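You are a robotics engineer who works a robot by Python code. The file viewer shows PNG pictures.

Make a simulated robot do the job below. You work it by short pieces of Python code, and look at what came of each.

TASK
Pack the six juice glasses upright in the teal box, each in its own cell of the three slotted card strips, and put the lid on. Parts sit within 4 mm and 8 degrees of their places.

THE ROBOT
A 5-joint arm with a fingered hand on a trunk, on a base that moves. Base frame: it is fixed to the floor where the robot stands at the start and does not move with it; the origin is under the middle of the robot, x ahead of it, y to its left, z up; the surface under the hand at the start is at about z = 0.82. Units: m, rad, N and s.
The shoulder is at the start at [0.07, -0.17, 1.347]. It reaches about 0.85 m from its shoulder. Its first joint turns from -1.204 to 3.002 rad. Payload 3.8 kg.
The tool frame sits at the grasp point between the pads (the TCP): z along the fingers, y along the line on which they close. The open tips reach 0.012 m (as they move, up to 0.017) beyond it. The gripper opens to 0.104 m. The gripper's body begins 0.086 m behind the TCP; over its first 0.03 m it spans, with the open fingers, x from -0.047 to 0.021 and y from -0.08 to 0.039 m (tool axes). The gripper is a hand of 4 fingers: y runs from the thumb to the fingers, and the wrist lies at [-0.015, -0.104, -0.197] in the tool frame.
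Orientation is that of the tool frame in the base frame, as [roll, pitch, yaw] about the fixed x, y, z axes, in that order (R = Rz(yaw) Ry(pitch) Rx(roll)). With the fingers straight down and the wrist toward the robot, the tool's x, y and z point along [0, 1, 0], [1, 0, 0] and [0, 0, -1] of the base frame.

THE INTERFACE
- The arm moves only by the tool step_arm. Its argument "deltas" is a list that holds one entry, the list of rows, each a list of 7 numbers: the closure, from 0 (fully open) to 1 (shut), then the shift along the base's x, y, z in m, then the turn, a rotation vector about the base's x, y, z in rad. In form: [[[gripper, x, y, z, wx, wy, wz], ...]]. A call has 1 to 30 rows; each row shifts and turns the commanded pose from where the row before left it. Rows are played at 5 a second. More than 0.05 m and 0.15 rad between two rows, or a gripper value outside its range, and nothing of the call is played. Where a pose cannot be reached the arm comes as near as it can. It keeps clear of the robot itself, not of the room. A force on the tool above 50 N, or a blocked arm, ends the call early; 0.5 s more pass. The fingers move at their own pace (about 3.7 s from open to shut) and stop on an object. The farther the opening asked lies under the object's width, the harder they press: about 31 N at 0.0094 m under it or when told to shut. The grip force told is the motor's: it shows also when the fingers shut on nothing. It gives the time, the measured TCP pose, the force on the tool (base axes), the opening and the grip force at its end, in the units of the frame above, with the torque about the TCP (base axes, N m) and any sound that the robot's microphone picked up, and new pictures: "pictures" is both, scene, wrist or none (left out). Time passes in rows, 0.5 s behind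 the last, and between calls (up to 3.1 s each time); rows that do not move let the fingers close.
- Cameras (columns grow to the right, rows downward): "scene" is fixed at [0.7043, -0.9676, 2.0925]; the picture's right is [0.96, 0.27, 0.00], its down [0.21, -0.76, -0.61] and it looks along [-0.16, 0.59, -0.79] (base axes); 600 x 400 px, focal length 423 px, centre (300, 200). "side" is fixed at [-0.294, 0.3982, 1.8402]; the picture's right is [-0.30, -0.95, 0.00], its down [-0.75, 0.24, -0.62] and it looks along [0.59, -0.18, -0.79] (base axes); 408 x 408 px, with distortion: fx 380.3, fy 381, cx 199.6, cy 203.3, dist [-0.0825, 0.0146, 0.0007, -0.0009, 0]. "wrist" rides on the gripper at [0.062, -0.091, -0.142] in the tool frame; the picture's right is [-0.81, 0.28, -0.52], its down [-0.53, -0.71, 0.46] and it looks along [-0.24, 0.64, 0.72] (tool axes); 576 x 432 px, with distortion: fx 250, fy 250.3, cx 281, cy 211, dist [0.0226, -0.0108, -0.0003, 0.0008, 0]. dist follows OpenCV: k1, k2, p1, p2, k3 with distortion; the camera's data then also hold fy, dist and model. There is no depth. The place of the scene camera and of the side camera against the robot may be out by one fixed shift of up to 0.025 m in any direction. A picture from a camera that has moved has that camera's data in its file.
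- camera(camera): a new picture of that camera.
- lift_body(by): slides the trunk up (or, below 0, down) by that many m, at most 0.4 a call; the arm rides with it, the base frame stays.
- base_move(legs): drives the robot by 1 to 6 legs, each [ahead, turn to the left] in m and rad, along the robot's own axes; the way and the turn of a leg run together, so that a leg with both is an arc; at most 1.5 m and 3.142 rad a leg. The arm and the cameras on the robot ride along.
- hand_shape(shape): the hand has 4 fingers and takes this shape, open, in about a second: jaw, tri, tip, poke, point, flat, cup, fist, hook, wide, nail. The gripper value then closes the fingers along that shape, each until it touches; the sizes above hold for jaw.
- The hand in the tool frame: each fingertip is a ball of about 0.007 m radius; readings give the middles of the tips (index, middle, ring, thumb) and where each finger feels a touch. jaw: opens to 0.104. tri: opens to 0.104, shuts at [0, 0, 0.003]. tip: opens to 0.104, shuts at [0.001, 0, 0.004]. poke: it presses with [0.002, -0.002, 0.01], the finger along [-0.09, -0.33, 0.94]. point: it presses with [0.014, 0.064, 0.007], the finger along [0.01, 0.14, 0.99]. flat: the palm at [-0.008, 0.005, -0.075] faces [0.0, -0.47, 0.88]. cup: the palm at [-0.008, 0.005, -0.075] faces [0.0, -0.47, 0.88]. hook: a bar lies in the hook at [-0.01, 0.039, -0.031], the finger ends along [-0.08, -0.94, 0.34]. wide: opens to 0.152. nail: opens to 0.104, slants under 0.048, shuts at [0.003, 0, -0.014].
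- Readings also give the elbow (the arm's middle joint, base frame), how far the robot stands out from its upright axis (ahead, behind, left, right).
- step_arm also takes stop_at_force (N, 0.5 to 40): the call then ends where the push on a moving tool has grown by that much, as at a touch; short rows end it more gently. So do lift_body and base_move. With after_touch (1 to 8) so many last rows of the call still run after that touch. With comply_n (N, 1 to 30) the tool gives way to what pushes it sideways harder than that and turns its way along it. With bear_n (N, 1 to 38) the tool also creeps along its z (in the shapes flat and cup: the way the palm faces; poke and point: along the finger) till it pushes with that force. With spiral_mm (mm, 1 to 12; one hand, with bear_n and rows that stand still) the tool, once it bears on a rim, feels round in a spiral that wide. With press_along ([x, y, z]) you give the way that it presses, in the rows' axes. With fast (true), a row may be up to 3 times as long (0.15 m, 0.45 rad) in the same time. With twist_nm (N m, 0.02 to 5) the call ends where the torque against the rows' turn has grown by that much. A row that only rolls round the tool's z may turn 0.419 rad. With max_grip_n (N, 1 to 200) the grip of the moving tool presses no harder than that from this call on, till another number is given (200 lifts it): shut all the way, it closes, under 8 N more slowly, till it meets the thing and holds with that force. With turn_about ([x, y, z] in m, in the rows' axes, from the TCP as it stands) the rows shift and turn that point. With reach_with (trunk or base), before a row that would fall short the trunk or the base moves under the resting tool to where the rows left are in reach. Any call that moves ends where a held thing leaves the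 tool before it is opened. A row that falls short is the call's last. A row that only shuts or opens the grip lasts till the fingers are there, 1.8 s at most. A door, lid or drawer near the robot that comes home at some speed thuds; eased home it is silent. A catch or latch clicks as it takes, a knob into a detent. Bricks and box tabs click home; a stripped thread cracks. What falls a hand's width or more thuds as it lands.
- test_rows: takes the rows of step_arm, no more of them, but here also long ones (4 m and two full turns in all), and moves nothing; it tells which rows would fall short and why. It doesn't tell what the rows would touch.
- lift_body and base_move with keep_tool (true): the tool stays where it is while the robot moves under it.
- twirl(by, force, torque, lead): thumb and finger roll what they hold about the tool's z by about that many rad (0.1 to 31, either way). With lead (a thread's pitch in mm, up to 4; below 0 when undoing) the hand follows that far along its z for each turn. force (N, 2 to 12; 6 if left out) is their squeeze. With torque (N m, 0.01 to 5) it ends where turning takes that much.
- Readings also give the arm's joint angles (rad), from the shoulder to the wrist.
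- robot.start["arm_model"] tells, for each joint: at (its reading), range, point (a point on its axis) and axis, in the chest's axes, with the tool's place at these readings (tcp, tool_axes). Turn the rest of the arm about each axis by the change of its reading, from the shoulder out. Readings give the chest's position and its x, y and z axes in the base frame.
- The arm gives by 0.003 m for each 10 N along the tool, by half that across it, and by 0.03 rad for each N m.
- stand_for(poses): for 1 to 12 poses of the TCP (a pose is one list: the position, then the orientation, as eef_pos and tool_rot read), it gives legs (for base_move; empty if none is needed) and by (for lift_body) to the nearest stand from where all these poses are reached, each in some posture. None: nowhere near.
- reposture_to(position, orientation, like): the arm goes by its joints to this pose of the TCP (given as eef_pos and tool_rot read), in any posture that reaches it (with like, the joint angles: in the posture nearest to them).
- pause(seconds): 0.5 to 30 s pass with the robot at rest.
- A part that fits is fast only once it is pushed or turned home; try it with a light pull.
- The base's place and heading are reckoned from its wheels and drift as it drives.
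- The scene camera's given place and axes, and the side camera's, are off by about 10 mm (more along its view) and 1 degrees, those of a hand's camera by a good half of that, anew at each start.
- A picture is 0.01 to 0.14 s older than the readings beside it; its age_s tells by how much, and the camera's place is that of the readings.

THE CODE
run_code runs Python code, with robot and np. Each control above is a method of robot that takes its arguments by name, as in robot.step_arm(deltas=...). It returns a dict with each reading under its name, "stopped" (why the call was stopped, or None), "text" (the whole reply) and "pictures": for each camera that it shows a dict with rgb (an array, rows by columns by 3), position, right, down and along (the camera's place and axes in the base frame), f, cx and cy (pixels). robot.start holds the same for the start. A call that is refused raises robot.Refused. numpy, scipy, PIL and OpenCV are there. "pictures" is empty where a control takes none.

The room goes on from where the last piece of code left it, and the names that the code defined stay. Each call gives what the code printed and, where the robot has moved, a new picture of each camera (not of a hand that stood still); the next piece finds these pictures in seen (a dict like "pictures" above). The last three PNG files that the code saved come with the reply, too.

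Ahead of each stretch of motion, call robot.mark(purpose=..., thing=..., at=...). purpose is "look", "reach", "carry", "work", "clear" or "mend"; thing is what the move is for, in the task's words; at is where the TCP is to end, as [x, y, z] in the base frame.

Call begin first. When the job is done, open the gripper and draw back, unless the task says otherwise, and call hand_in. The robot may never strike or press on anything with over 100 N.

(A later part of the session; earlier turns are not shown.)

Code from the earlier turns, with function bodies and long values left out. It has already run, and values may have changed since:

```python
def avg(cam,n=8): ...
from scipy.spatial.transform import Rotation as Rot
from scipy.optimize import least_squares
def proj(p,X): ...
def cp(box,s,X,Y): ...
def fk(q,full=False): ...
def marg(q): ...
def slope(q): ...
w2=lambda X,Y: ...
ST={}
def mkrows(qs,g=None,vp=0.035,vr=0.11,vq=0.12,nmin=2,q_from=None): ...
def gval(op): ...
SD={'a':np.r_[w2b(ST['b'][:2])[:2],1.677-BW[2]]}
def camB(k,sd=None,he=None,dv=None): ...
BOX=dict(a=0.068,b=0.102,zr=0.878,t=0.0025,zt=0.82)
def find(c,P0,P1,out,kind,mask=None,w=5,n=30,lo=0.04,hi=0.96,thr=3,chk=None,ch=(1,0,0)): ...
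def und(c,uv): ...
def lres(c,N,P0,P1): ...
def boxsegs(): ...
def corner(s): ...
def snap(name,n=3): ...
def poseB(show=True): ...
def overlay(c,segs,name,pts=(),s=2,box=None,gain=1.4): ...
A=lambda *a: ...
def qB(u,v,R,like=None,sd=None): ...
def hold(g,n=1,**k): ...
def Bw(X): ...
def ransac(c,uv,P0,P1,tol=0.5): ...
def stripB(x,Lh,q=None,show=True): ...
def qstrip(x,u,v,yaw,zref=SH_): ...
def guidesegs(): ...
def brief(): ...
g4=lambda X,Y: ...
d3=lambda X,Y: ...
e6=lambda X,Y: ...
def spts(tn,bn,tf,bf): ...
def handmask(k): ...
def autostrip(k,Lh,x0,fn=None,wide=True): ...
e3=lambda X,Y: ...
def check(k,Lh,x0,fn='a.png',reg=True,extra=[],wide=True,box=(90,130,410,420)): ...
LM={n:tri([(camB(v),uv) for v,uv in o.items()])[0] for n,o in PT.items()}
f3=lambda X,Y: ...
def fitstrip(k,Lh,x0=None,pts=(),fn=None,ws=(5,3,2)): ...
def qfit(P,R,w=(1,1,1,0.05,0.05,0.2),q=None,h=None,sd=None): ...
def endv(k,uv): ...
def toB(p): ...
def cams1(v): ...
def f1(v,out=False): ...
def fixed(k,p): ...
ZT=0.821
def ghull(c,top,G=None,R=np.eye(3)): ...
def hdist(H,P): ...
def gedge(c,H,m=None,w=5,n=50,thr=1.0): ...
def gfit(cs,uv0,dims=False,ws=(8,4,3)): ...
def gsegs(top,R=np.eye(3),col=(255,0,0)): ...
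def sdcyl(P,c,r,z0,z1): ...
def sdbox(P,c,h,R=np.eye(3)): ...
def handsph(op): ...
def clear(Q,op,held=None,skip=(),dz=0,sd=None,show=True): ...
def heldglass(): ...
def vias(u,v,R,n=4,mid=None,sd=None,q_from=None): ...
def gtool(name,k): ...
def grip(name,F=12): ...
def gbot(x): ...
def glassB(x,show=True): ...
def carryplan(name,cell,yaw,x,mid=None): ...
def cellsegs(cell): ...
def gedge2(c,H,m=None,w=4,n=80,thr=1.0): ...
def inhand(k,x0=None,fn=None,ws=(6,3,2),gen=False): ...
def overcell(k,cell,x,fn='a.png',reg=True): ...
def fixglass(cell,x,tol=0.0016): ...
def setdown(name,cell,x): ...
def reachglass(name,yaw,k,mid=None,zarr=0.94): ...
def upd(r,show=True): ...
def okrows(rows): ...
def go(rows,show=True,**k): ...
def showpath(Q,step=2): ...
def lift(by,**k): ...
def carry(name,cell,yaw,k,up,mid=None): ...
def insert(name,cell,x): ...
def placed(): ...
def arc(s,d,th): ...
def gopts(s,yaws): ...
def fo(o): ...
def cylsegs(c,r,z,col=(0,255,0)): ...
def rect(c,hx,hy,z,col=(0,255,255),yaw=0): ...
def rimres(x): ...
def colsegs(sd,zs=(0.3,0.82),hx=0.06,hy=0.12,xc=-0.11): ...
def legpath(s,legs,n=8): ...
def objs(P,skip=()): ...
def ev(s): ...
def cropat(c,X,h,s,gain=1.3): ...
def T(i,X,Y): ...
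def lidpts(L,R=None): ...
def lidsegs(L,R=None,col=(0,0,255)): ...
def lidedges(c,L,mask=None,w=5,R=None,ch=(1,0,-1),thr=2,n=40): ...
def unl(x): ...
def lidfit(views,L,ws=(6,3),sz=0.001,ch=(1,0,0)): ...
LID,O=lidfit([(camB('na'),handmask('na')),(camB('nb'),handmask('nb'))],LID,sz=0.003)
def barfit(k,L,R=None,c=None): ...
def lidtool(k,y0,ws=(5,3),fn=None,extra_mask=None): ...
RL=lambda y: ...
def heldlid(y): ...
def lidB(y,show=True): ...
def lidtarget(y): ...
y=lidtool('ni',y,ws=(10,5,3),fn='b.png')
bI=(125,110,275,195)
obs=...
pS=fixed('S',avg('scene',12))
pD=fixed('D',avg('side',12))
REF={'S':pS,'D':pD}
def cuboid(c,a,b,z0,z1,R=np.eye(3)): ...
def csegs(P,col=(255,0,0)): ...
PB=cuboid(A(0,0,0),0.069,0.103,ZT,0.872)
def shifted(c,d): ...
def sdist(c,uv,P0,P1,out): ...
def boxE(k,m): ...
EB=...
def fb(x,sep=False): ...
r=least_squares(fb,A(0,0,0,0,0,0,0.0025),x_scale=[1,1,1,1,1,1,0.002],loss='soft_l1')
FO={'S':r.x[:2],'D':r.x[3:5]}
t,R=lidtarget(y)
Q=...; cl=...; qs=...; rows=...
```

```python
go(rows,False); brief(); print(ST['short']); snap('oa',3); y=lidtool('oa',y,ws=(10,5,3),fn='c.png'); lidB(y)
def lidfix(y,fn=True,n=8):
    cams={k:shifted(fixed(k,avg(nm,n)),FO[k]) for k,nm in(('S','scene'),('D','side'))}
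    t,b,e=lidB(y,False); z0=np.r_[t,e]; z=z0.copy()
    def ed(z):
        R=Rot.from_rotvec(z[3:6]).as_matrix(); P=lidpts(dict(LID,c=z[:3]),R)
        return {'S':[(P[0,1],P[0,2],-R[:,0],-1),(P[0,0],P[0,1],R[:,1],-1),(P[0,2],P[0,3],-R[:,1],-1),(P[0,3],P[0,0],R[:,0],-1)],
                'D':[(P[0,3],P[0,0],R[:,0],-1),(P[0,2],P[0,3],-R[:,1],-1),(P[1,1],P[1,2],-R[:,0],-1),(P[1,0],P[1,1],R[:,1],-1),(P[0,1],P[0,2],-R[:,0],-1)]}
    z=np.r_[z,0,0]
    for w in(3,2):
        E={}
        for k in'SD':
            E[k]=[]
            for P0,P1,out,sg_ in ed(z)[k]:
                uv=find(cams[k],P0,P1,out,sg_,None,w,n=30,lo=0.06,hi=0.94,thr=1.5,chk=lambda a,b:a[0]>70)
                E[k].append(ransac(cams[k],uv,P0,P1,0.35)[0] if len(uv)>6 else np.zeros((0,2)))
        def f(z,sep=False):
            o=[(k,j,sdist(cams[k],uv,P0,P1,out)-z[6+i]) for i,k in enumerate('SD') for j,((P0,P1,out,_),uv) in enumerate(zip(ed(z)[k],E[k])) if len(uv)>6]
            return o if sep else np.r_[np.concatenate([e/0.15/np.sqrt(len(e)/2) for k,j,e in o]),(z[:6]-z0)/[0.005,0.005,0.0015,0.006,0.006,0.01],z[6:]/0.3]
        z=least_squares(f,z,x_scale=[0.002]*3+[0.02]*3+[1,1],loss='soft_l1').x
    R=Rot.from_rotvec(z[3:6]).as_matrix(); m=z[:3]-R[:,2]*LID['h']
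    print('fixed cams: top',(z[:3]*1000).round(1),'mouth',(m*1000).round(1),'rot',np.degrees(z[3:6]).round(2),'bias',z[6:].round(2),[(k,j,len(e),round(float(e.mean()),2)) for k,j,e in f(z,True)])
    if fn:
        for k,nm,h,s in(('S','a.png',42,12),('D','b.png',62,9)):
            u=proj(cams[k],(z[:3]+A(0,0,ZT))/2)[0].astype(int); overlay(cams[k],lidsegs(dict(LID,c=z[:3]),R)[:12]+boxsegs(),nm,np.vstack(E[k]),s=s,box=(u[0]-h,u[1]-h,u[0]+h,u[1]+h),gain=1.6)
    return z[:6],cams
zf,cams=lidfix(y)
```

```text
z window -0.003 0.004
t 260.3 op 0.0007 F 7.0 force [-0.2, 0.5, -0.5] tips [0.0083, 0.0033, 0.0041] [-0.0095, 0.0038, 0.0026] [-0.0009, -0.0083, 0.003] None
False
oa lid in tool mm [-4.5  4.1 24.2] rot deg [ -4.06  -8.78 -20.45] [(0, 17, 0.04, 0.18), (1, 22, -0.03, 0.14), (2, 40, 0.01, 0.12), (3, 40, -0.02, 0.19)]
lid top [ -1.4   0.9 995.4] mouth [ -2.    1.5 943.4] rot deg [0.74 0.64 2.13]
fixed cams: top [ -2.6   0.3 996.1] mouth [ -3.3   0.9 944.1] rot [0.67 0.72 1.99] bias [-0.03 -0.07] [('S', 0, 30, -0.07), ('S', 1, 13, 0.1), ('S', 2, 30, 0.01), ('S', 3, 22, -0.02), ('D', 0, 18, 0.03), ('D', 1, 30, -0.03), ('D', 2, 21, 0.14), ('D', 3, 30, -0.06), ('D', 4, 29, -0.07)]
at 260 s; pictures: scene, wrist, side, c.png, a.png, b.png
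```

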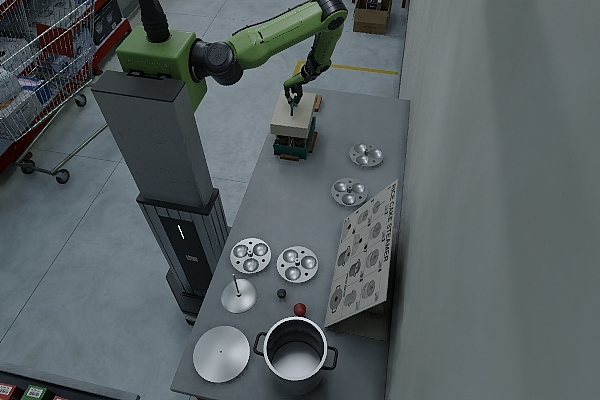

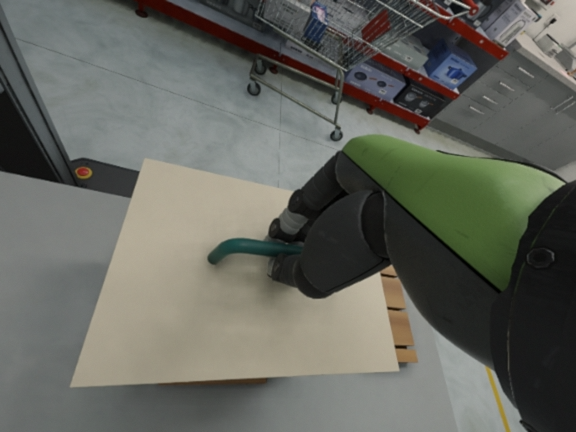

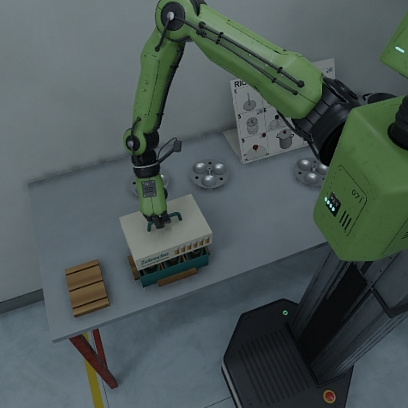

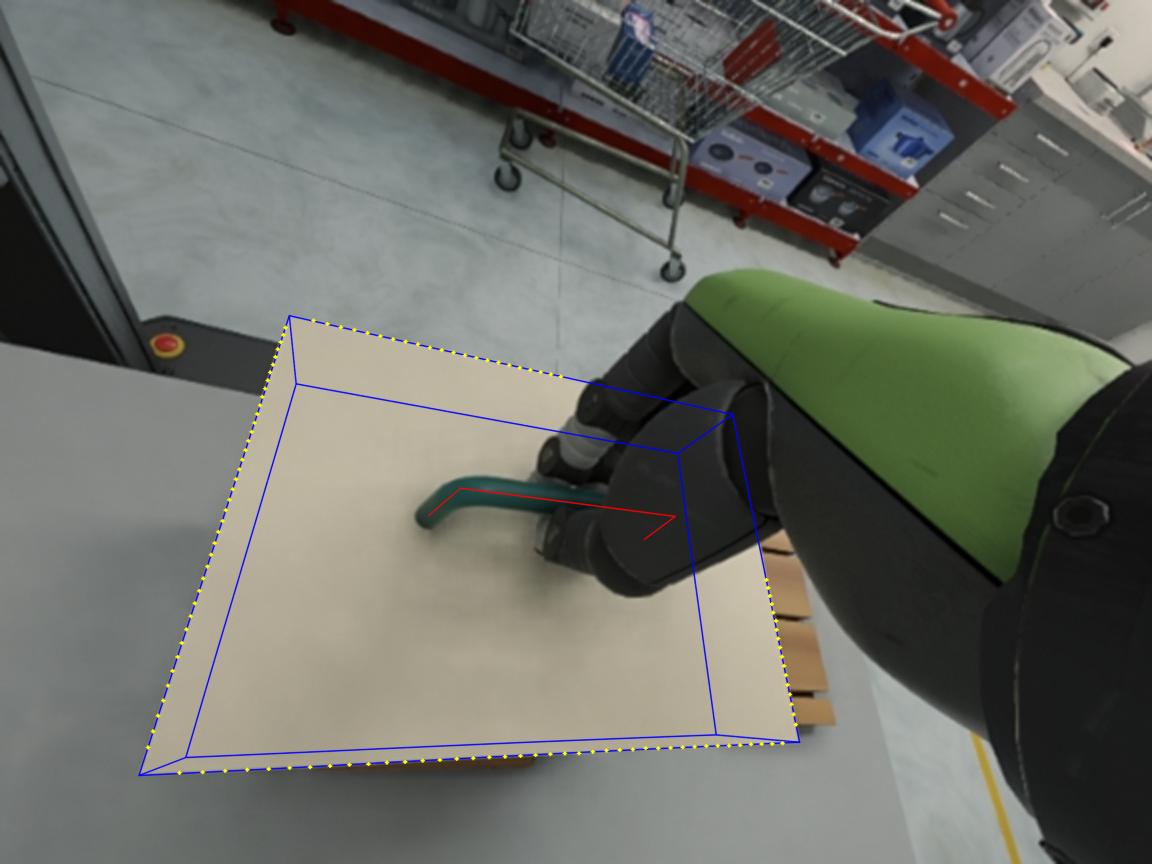

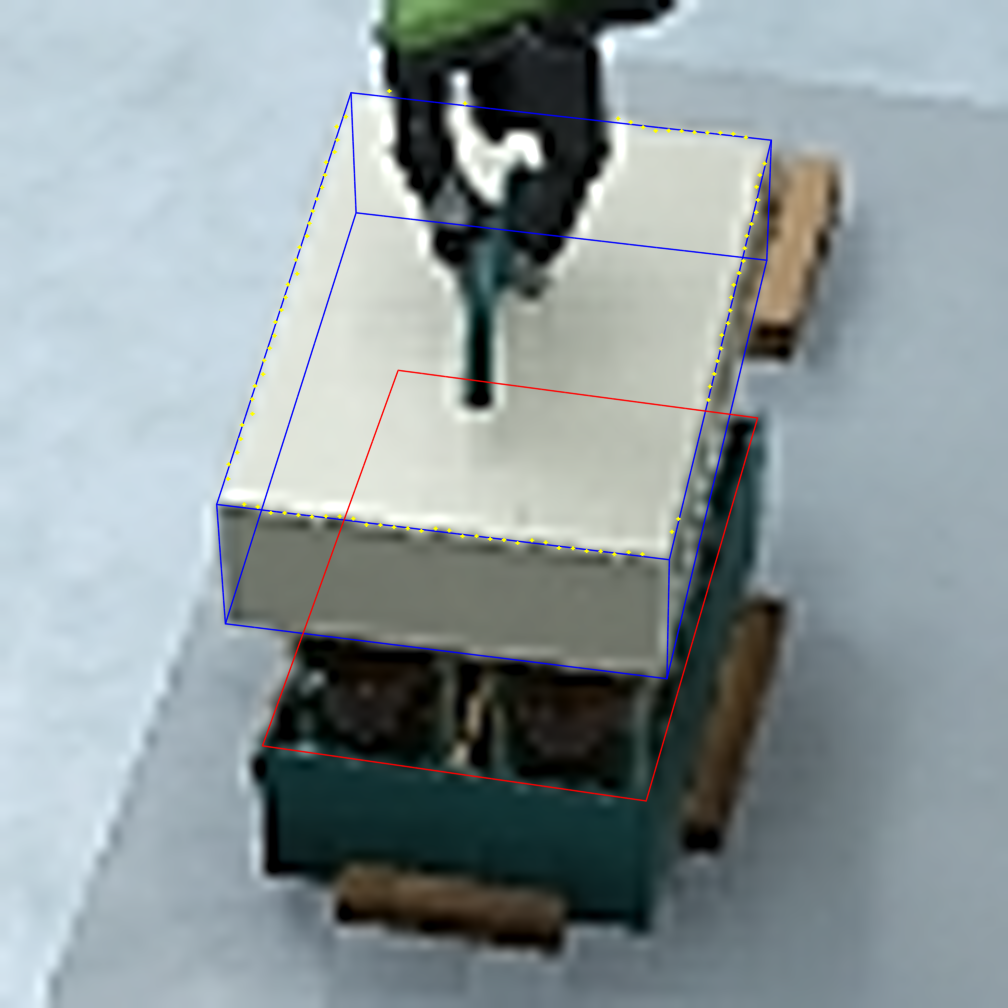

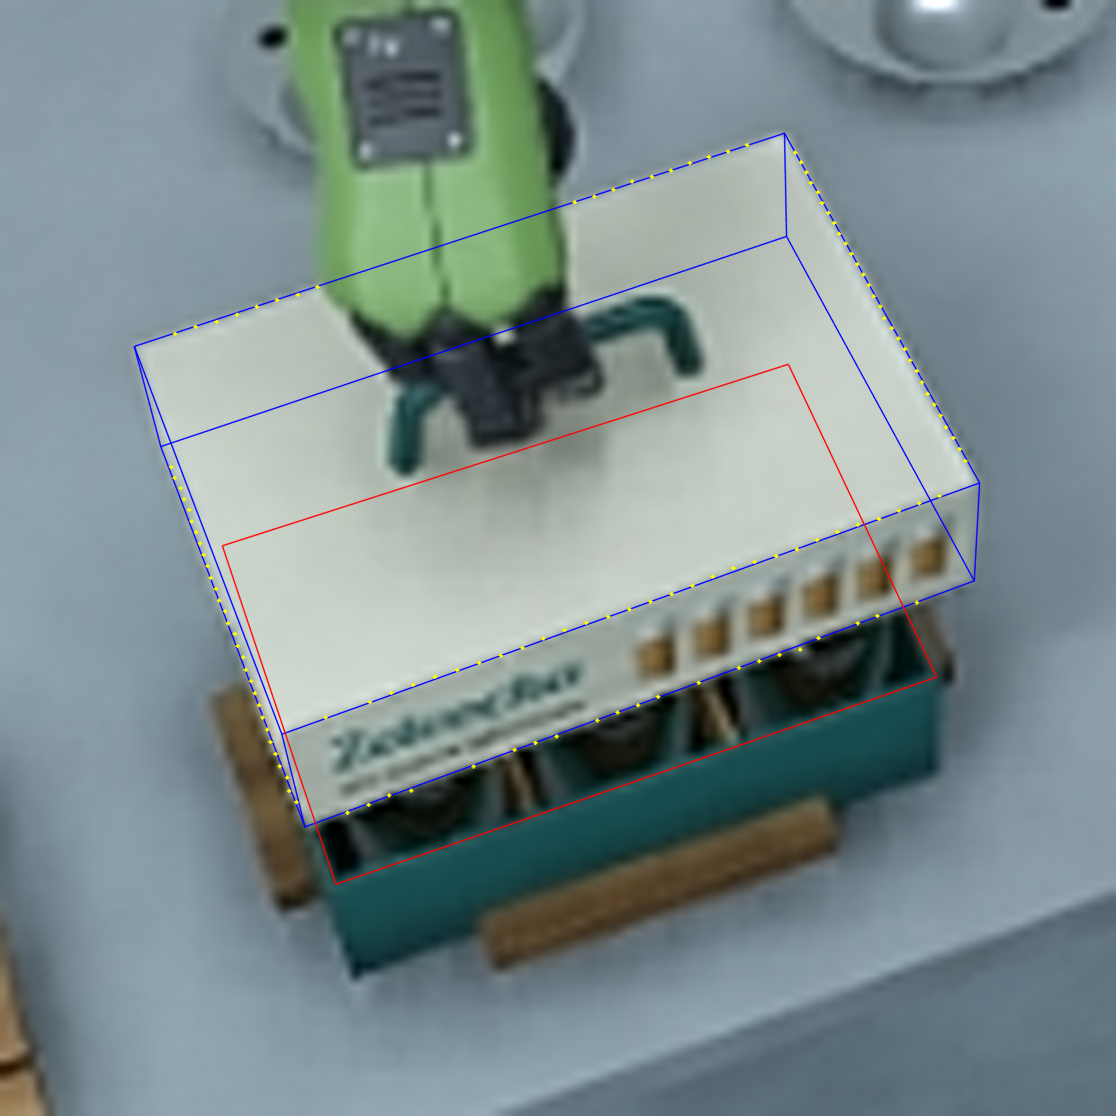

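```python
SD['j'][:2]+=0.85*(zf[:2]-lidB(y,False)[0][:2])
def fixlid(y):
    t,R=lidtarget(y); q=qB(*t,R); print('dz',fk(q)[0][2]-fk(ST['q'])[0][2]); go(mkrows([q])[0],False)
fixlid(y); snap('ob',2); y=lidtool('ob',y,ws=(10,5,3)); t,b,e=lidB(y)
ok=np.abs(b[:2]).max()+abs(e[2])*0.1<0.0035
lift((0.889 if ok else 0.918)-b[2]); snap('oc',2); y=lidtool('oc',y,ws=(10,5,3)); lidB(y); zf,cams=lidfix(y)
```

```text
dz -0.003338175672842114
z window -0.004 0.005
ob lid in tool mm [-4.5  4.2 24.1] rot deg [ -4.12  -8.8  -20.56] [(0, 17, 0.02, 0.14), (1, 22, -0.03, 0.13), (2, 40, 0.01, 0.12), (3, 40, -0.01, 0.15)]
lid top [  0.9  -0.1 993.1] mouth [  0.4  -0.4 941.1] rot deg [-0.26  0.56  0.18]
t 262.7 op 0.0004 F 7.2 force [-0.2, -0.7, -0.6] tips [0.0083, 0.0033, 0.0041] [-0.0095, 0.0038, 0.0026] [-0.0009, -0.0083, 0.003] None
oc lid in tool mm [-4.5  4.3 24.3] rot deg [ -4.41  -8.8  -20.43] [(0, 17, 0.01, 0.16), (1, 22, -0.01, 0.09), (2, 40, 0.01, 0.11), (3, 40, -0.0, 0.16)]
lid top [  0.1  -0.9 940.6] mouth [ -0.7  -1.1 888.6] rot deg [-0.15  0.88  0.03]
fixed cams: top [  0.3  -0.  942. ] mouth [ -0.5  -0.1 890. ] rot [-0.14  0.91 -0.13] bias [ 0.02 -0.05] [('S', 0, 30, -0.01), ('S', 1, 15, 0.03), ('S', 2, 30, 0.06), ('S', 3, 28, -0.07), ('D', 0, 17, 0.05), ('D', 1, 30, -0.03), ('D', 2, 23, 0.07), ('D', 3, 30, -0.02), ('D', 4, 29, -0.07)]
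at 263 s; pictures: scene, wrist, side, a.png, b.png
```

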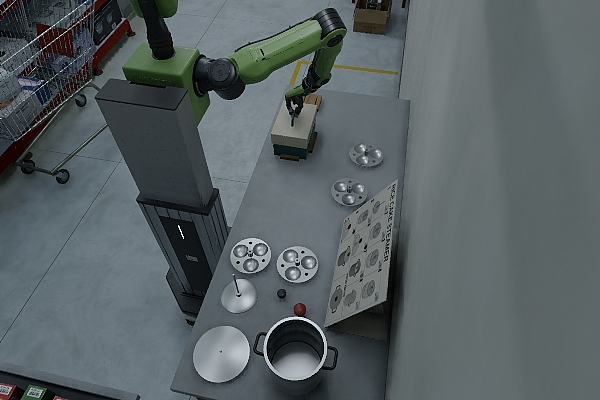

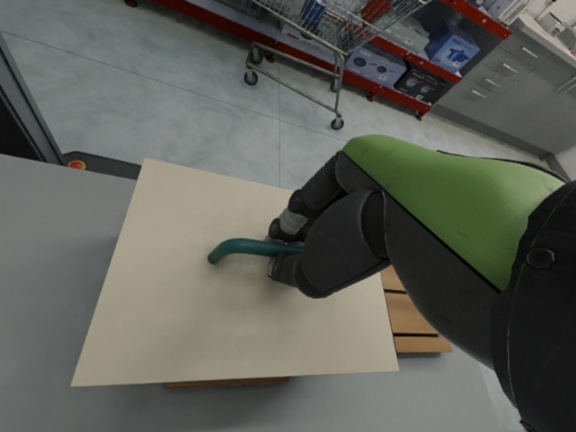

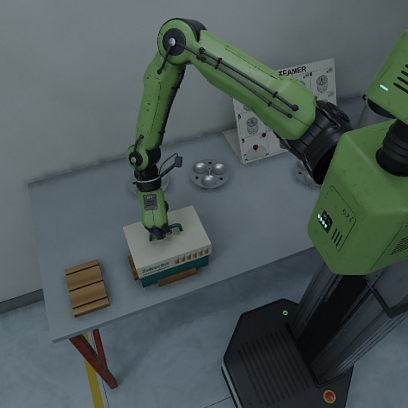

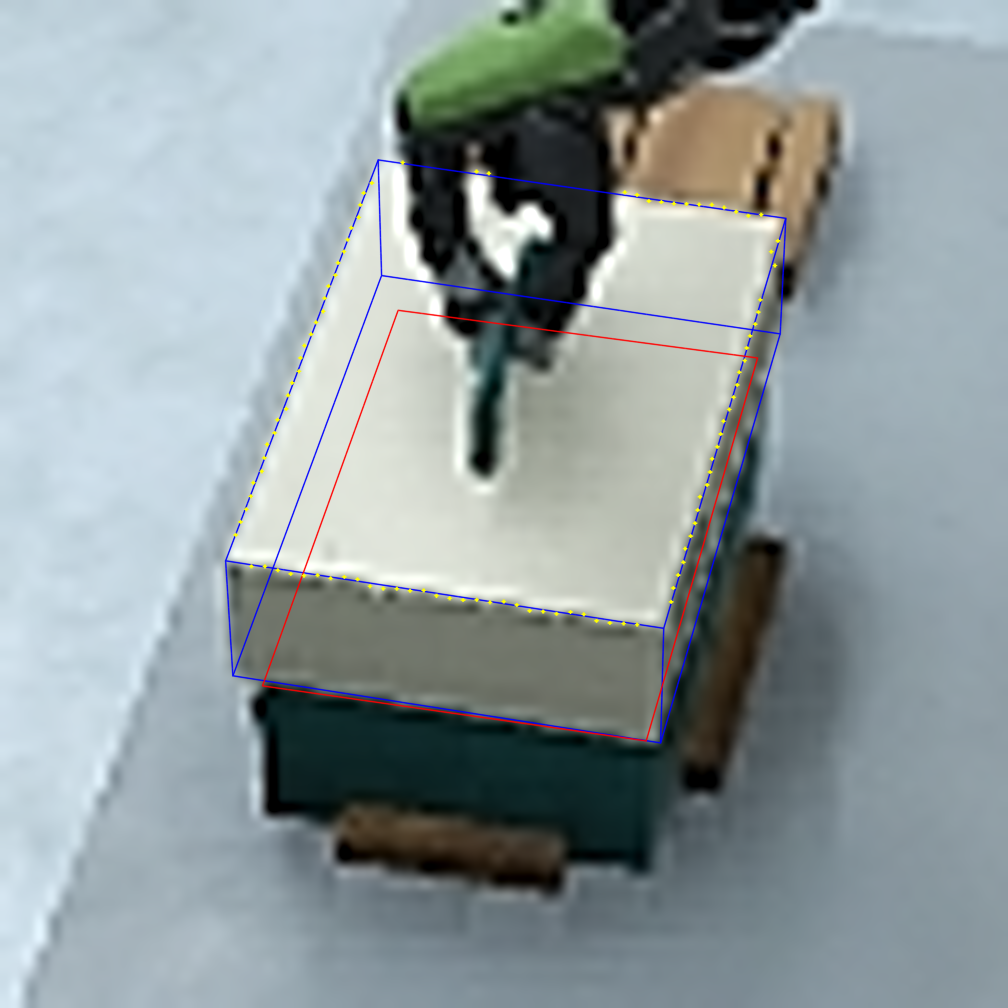

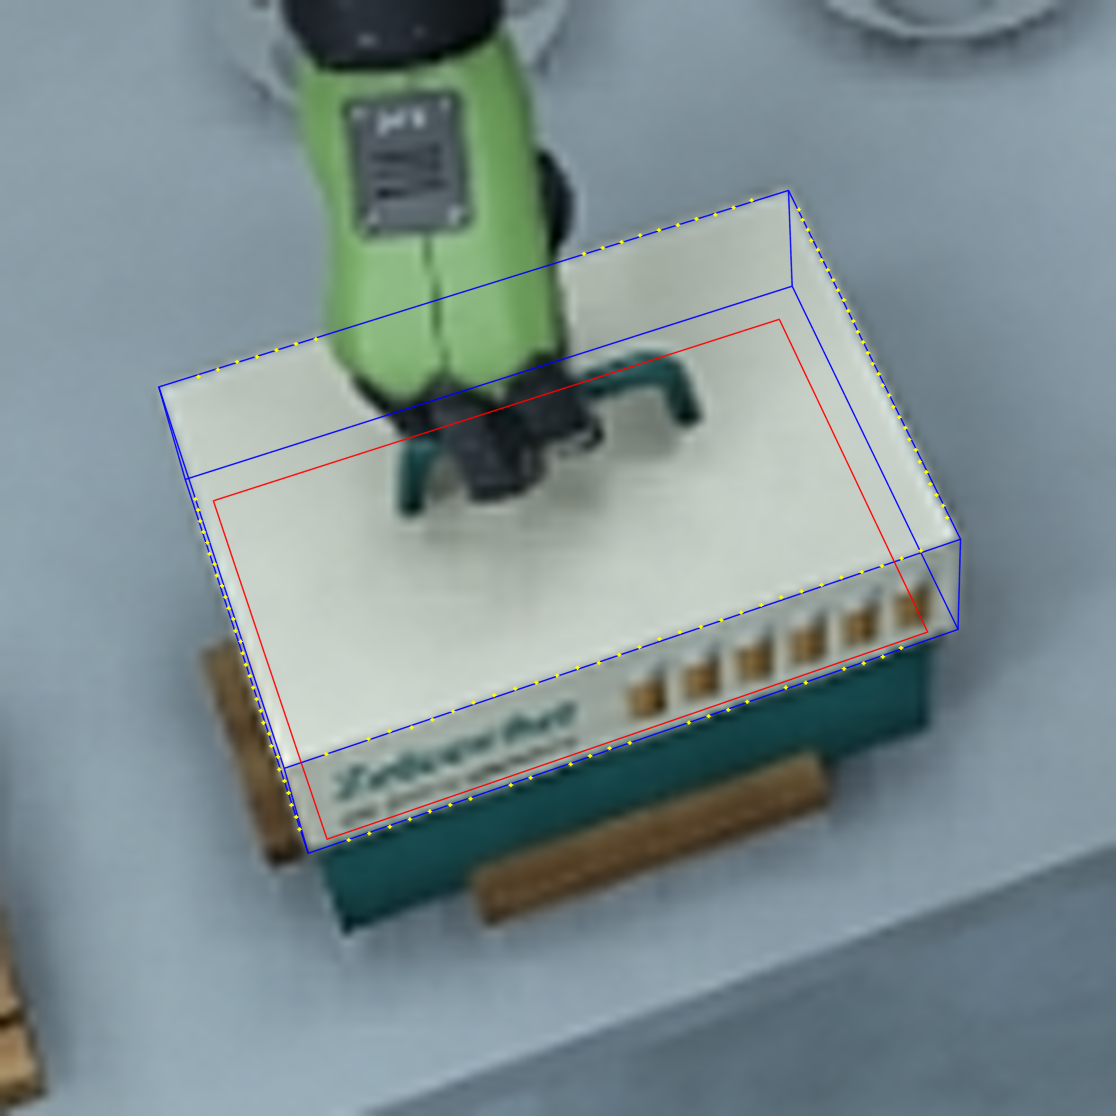

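```python
robot.mark(purpose='work',thing='lid',at=Bw([0,0,0.936]))
r=lift(-0.033,stop_at_force=8); print(r['text']); snap('od',3); y=lidtool('od',y,ws=(10,5,3),fn='c.png'); poseB(); lidB(y); zf,cams=lidfix(y)
```

```text
t 265.2 op 0.0003 F 7.4 force [0.0, -0.6, 1.2] tips [0.0088, 0.0018, 0.0041] [-0.0086, 0.0027, 0.0017] [0.0004, -0.0057, 0.0021] None
clock: 265.2
eef_pos: [0.3052, 0.3028, 0.9318]
tool_rot: [-3.051, -0.145, -1.848]
force: [0.0, -0.6, 1.2]
wrist_torque: [-0.03, -0.02, 0.0]
opening: 0.0003
finger_force: 7.4
shape: tri
fingertips: [[0.0088, 0.0018, 0.0041], [-0.0086, 0.0027, 0.0017], [-0.0252, -0.0037, -0.0671], [0.0004, -0.0057, 0.0021]]
touch: [[0.008, 0.003, -0.0134], -, -, -]
joint angles: [-0.981, 2.227, 0.0, 1.864, 0.0, 0.45, 1.22]
elbow: [0.4506, 0.1961, 1.3866]
trunk travel left (down, up): [-0.747, 0.193]
robot x, y, heading: [0.0318, -0.0934, 1.647]
stands out: [0.443, 0.272, 0.309, 0.513]
chest position: [0.0336, -0.0943, 1.2943]
chest axes: [[-0.0734, 0.9973, 0.0], [-0.9973, -0.0734, 0.0002], [0.0002, 0.0, 1.0]]
od lid in tool mm [-3.6  3.3 16.9] rot deg [ -3.68  -9.45 -20.  ] [(0, 18, 0.03, 0.19), (1, 22, -0.04, 0.17), (2, 40, 0.01, 0.09), (3, 40, -0.02, 0.18)]
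B: TCP [ 0.0023 -0.0017  0.9327] yaw 160.03 tilt x,y [5.17 8.18] offs [-0.      0.001  -0.0007] [-0.0023  0.0015 -0.002 ]
lid top [  1.   -0.  915.2] mouth [  1.1   0.4 863.2] rot deg [ 0.44 -0.12 -0.27]
fixed cams: top [  0.8  -0.5 915.6] mouth [  0.8  -0.3 863.6] rot [ 0.26 -0.07 -0.44] bias [-0.06 -0.06] [('S', 0, 30, 0.04), ('S', 1, 13, -0.06), ('S', 2, 29, 0.02), ('S', 3, 30, -0.03), ('D', 0, 17, 0.05), ('D', 1, 30, -0.03), ('D', 2, 23, 0.07), ('D', 3, 30, -0.01), ('D', 4, 28, -0.08)]
at 265 s; pictures: scene, wrist, side, c.png, a.png, b.png
```

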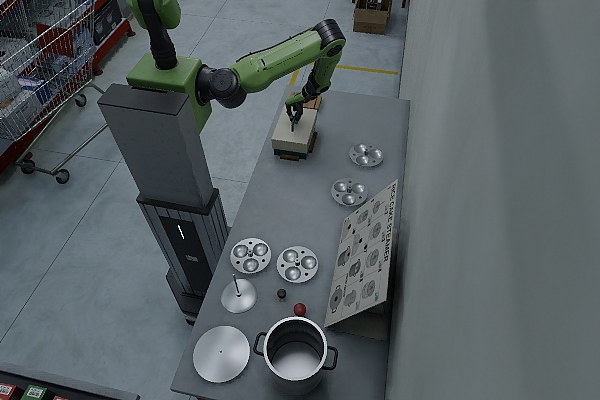

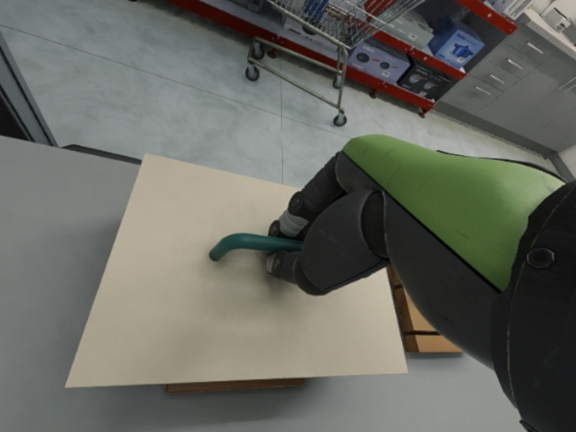

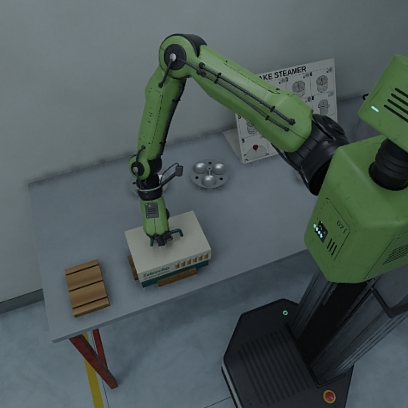

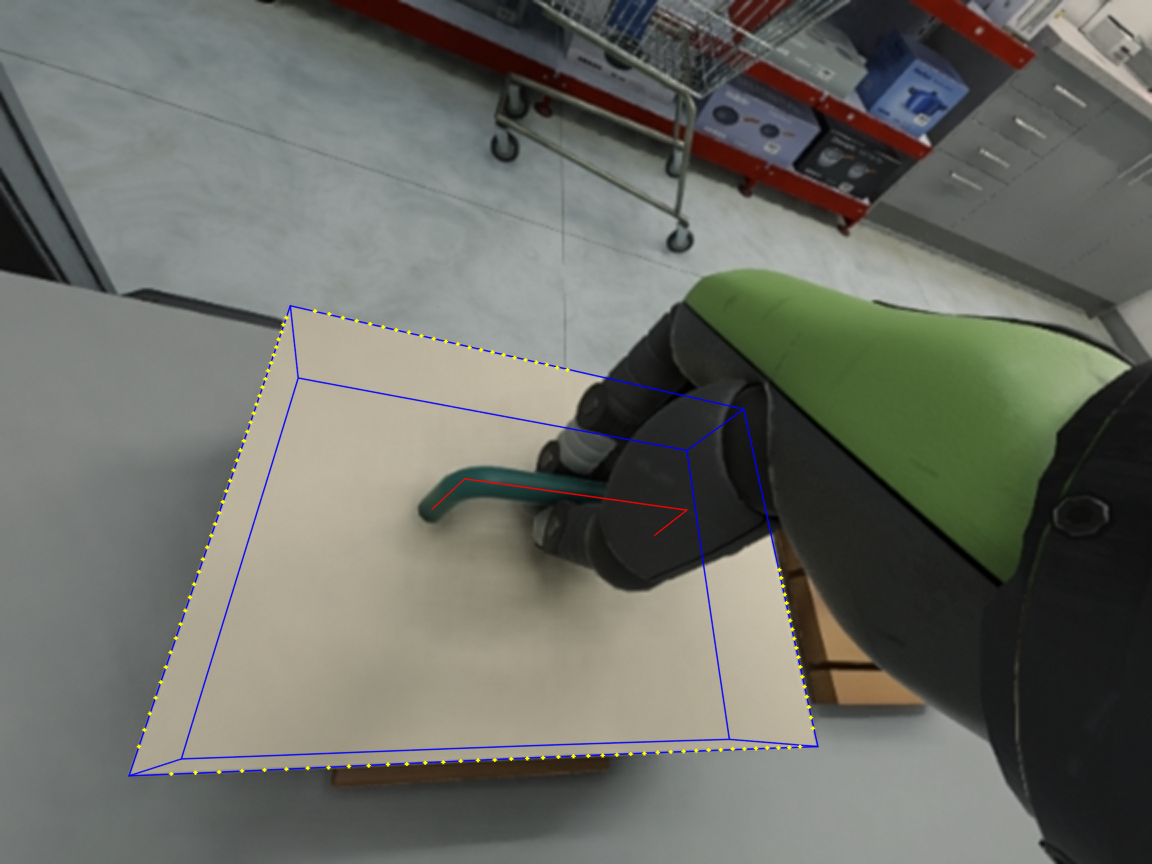

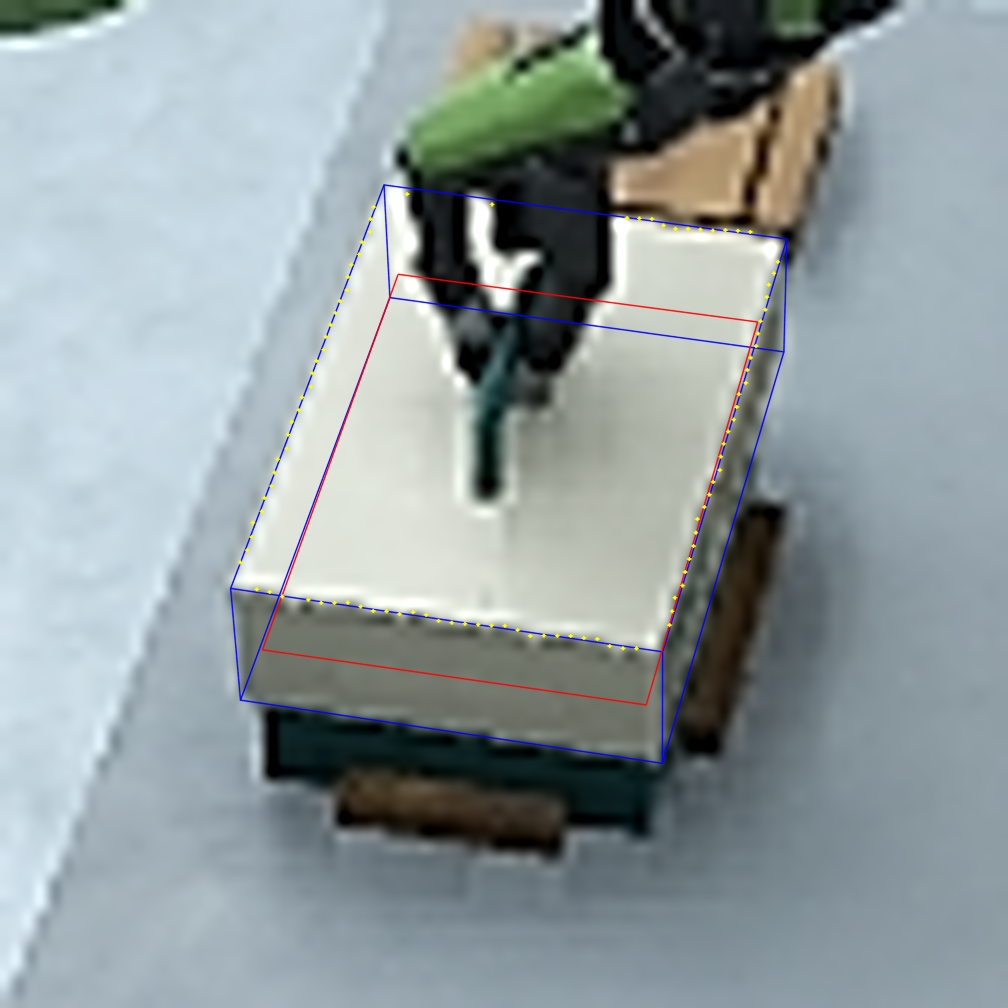

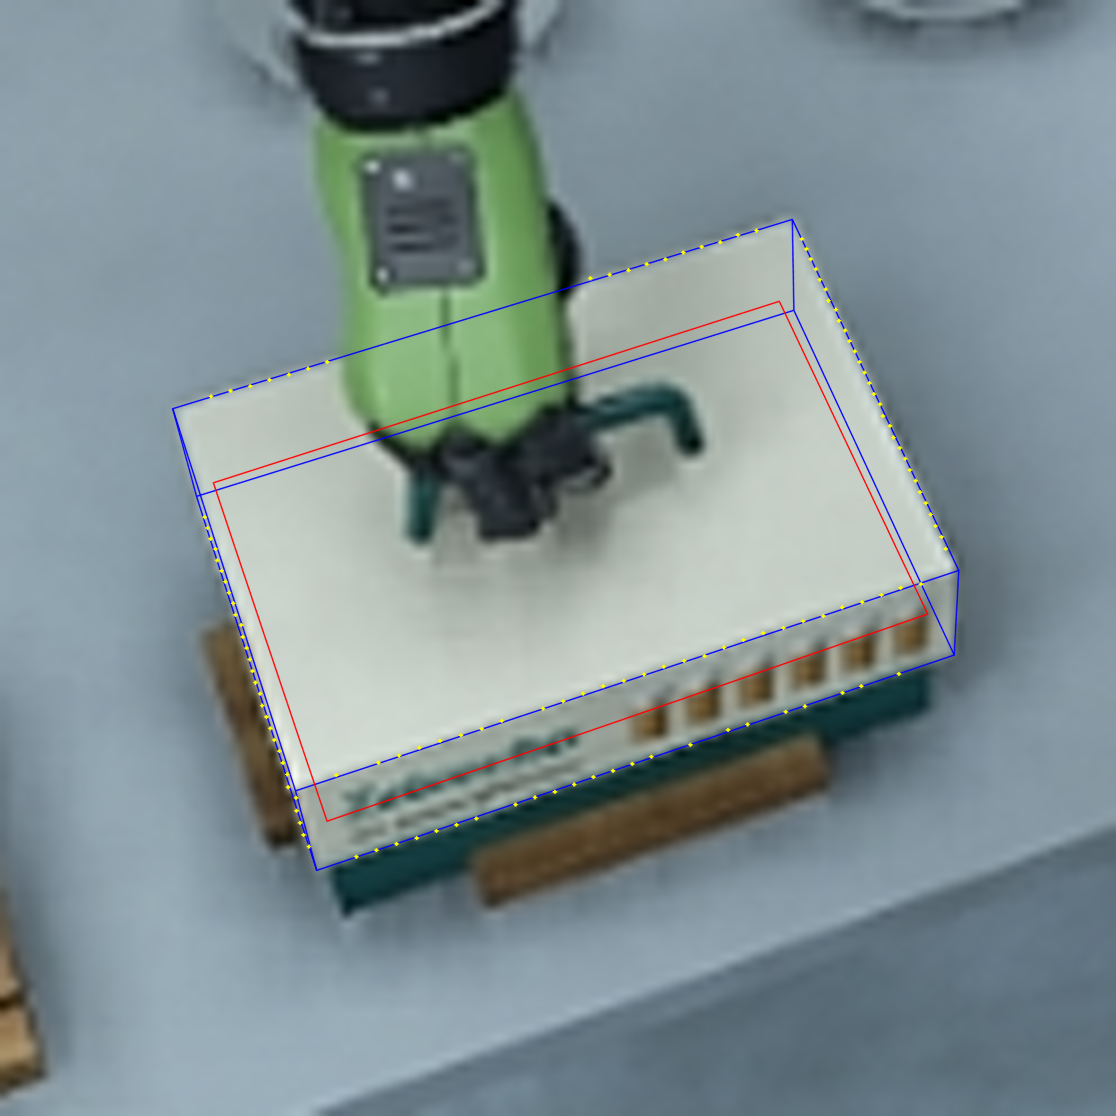

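```python
r=lift(-0.012,stop_at_force=7); print(r['text']); snap('oe',3); y=lidtool('oe',y,ws=(10,5,3)); poseB(); lidB(y); zf,cams=lidfix(y,fn=False)
```

```text
!! stopped: the force on the tool changed by as much as was asked; the commanded pose is now the measured one
t 266.5 op 0.0003 F 7.4 force [-0.3, 0.2, 2.2] tips [0.009, 0.0008, 0.0035] [-0.0084, 0.0018, 0.0021] [0.0004, -0.0057, 0.0021] the force on the tool changed by as much as was asked; the commanded pose is now the measured one
clock: 266.5
eef_pos: [0.306, 0.3028, 0.9258]
tool_rot: [-3.051, -0.145, -1.847]
force: [-0.3, 0.2, 2.2]
wrist_torque: [0.06, 0.01, 0.03]
opening: 0.0003
finger_force: 7.4
shape: tri
fingertips: [[0.009, 0.0008, 0.0035], [-0.0084, 0.0018, 0.0021], [-0.0252, -0.0037, -0.0671], [0.0004, -0.0057, 0.0021]]
touch: [-, [-0.0089, -0.0011, 0.0062], -, [0.0032, -0.0083, -0.0188]]
joint angles: [-0.981, 2.227, 0.0, 1.866, 0.0, 0.45, 1.22]
elbow: [0.4492, 0.1967, 1.3813]
trunk travel left (down, up): [-0.741, 0.199]
robot x, y, heading: [0.0318, -0.0934, 1.647]
stands out: [0.444, 0.272, 0.309, 0.513]
chest position: [0.0338, -0.0936, 1.2894]
chest axes: [[-0.0735, 0.9973, -0.0008], [-0.9973, -0.0735, 0.0003], [0.0003, 0.0008, 1.0]]
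stopped: the force on the tool changed by as much as was asked; the commanded pose is now the measured one
oe lid in tool mm [-3.2  1.5 11.6] rot deg [ -3.61  -9.47 -20.32] [(0, 18, 0.02, 0.15), (1, 22, -0.03, 0.12), (2, 40, 0.01, 0.09), (3, 40, -0.02, 0.18)]
B: TCP [ 0.0016 -0.0024  0.9267] yaw 160.09 tilt x,y [5.12 8.28] offs [ 0.0012  0.0011 -0.0018] [-0.001   0.0002 -0.0017]
lid top [  1.7  -0.8 914.7] mouth [  1.8  -0.5 862.7] rot deg [ 0.37 -0.09  0.1 ]
fixed cams: top [  1.9   0.1 915.5] mouth [  2.    0.2 863.5] rot [ 0.16 -0.1  -0.11] bias [-0.07 -0.04] [('S', 0, 30, 0.08), ('S', 1, 15, -0.15), ('S', 2, 29, 0.03), ('S', 3, 30, -0.04), ('D', 0, 19, 0.05), ('D', 1, 30, -0.03), ('D', 2, 21, 0.04), ('D', 3, 30, 0.01), ('D', 4, 28, -0.08)]
at 267 s; pictures: scene, wrist, side
```

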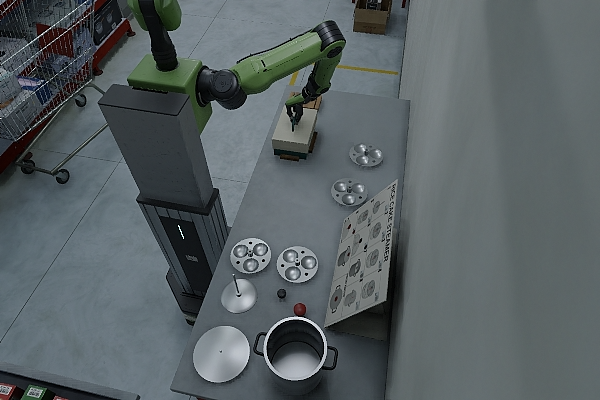

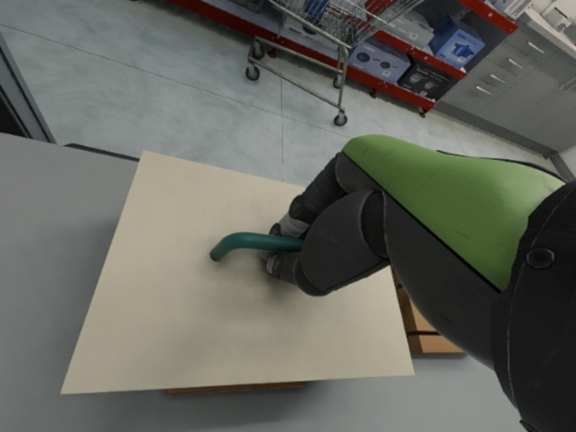

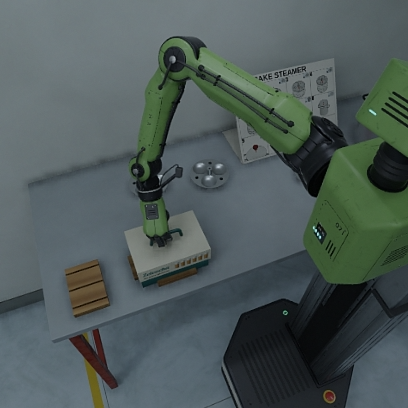

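```python
robot.mark(purpose='clear',thing='lid',at=Bw([0,0,1.09]))
lift(0.009); hold(gval(0.045),1,show=False); brief(); print(ST.get('touch')); snap('of',2); y=lidtool('of',y+[0,0,0.009,0,0,0],ws=(10,5,3)); t,b,e=lidB(y)
assert ST['opening']>0.035
lift(0.16); snap('og',4)
p,R=poseB(); y=np.r_[R.T@(t-p),y[3:]]; y=lidtool('og',y,ws=(8,4,3),fn='c.png'); lidB(y); zf,cams=lidfix(y)
```

```text
t 267.4 op 0.0003 F 6.6 force [0.9, -0.3, -0.1] tips [0.0079, 0.002, 0.0039] [-0.0087, 0.0025, 0.0017] [0.0004, -0.0057, 0.0021] None
t 269.4 op 0.0446 F 0.0 force [-0.3, 0.4, 0.7] tips [0.0093, 0.0289, 0.0043] [-0.0086, 0.0301, 0.0039] [-0.0005, -0.0299, 0.0023] None
[[0.0063, 0.0022, -0.0131], None, None, None]
of lid in tool mm [-3.8  4.  20.2] rot deg [ -3.7   -9.38 -20.16] [(0, 18, 0.03, 0.16), (1, 22, -0.04, 0.13), (2, 40, 0.01, 0.09), (3, 40, -0.02, 0.19)]
lid top [  0.3  -1.3 913.9] mouth [  0.4  -1.  861.9] rot deg [ 0.3  -0.04 -0.24]
t 271.6 op 0.0446 F 0.0 force [1.0, 0.2, 1.1] tips [0.0093, 0.0289, 0.0043] [-0.0086, 0.0301, 0.0039] [-0.0005, -0.0299, 0.0023] None
B: TCP [ 0.0018 -0.0031  1.0949] yaw 160.07 tilt x,y [5.11 8.3 ] offs [ 0.0012 -0.0008 -0.0005] [0.0008 0.0016 0.0014]
og lid in tool mm [-27.6  18.9 178.8] rot deg [ -3.09  -9.25 -20.04] [(0, 13, 0.0, 0.09), (1, 40, -0.01, 0.1), (2, 40, 0.0, 0.13), (3, 40, -0.01, 0.14)]
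lid top [ -0.1  -0.8 913. ] mouth [  0.4  -0.7 861. ] rot deg [ 0.05 -0.56 -0.17]
fixed cams: top [  0.4  -0.7 915.6] mouth [  0.7  -0.6 863.6] rot [ 0.09 -0.28 -0.34] bias [-0.03 -0.07] [('S', 0, 30, 0.03), ('S', 1, 30, -0.02), ('S', 2, 29, 0.06), ('S', 3, 30, -0.07), ('D', 0, 30, 0.03), ('D', 1, 30, -0.02), ('D', 2, 24, 0.06), ('D', 3, 30, 0.02), ('D', 4, 24, -0.11)]
at 272 s; pictures: scene, wrist, side, c.png, a.png, b.png
```

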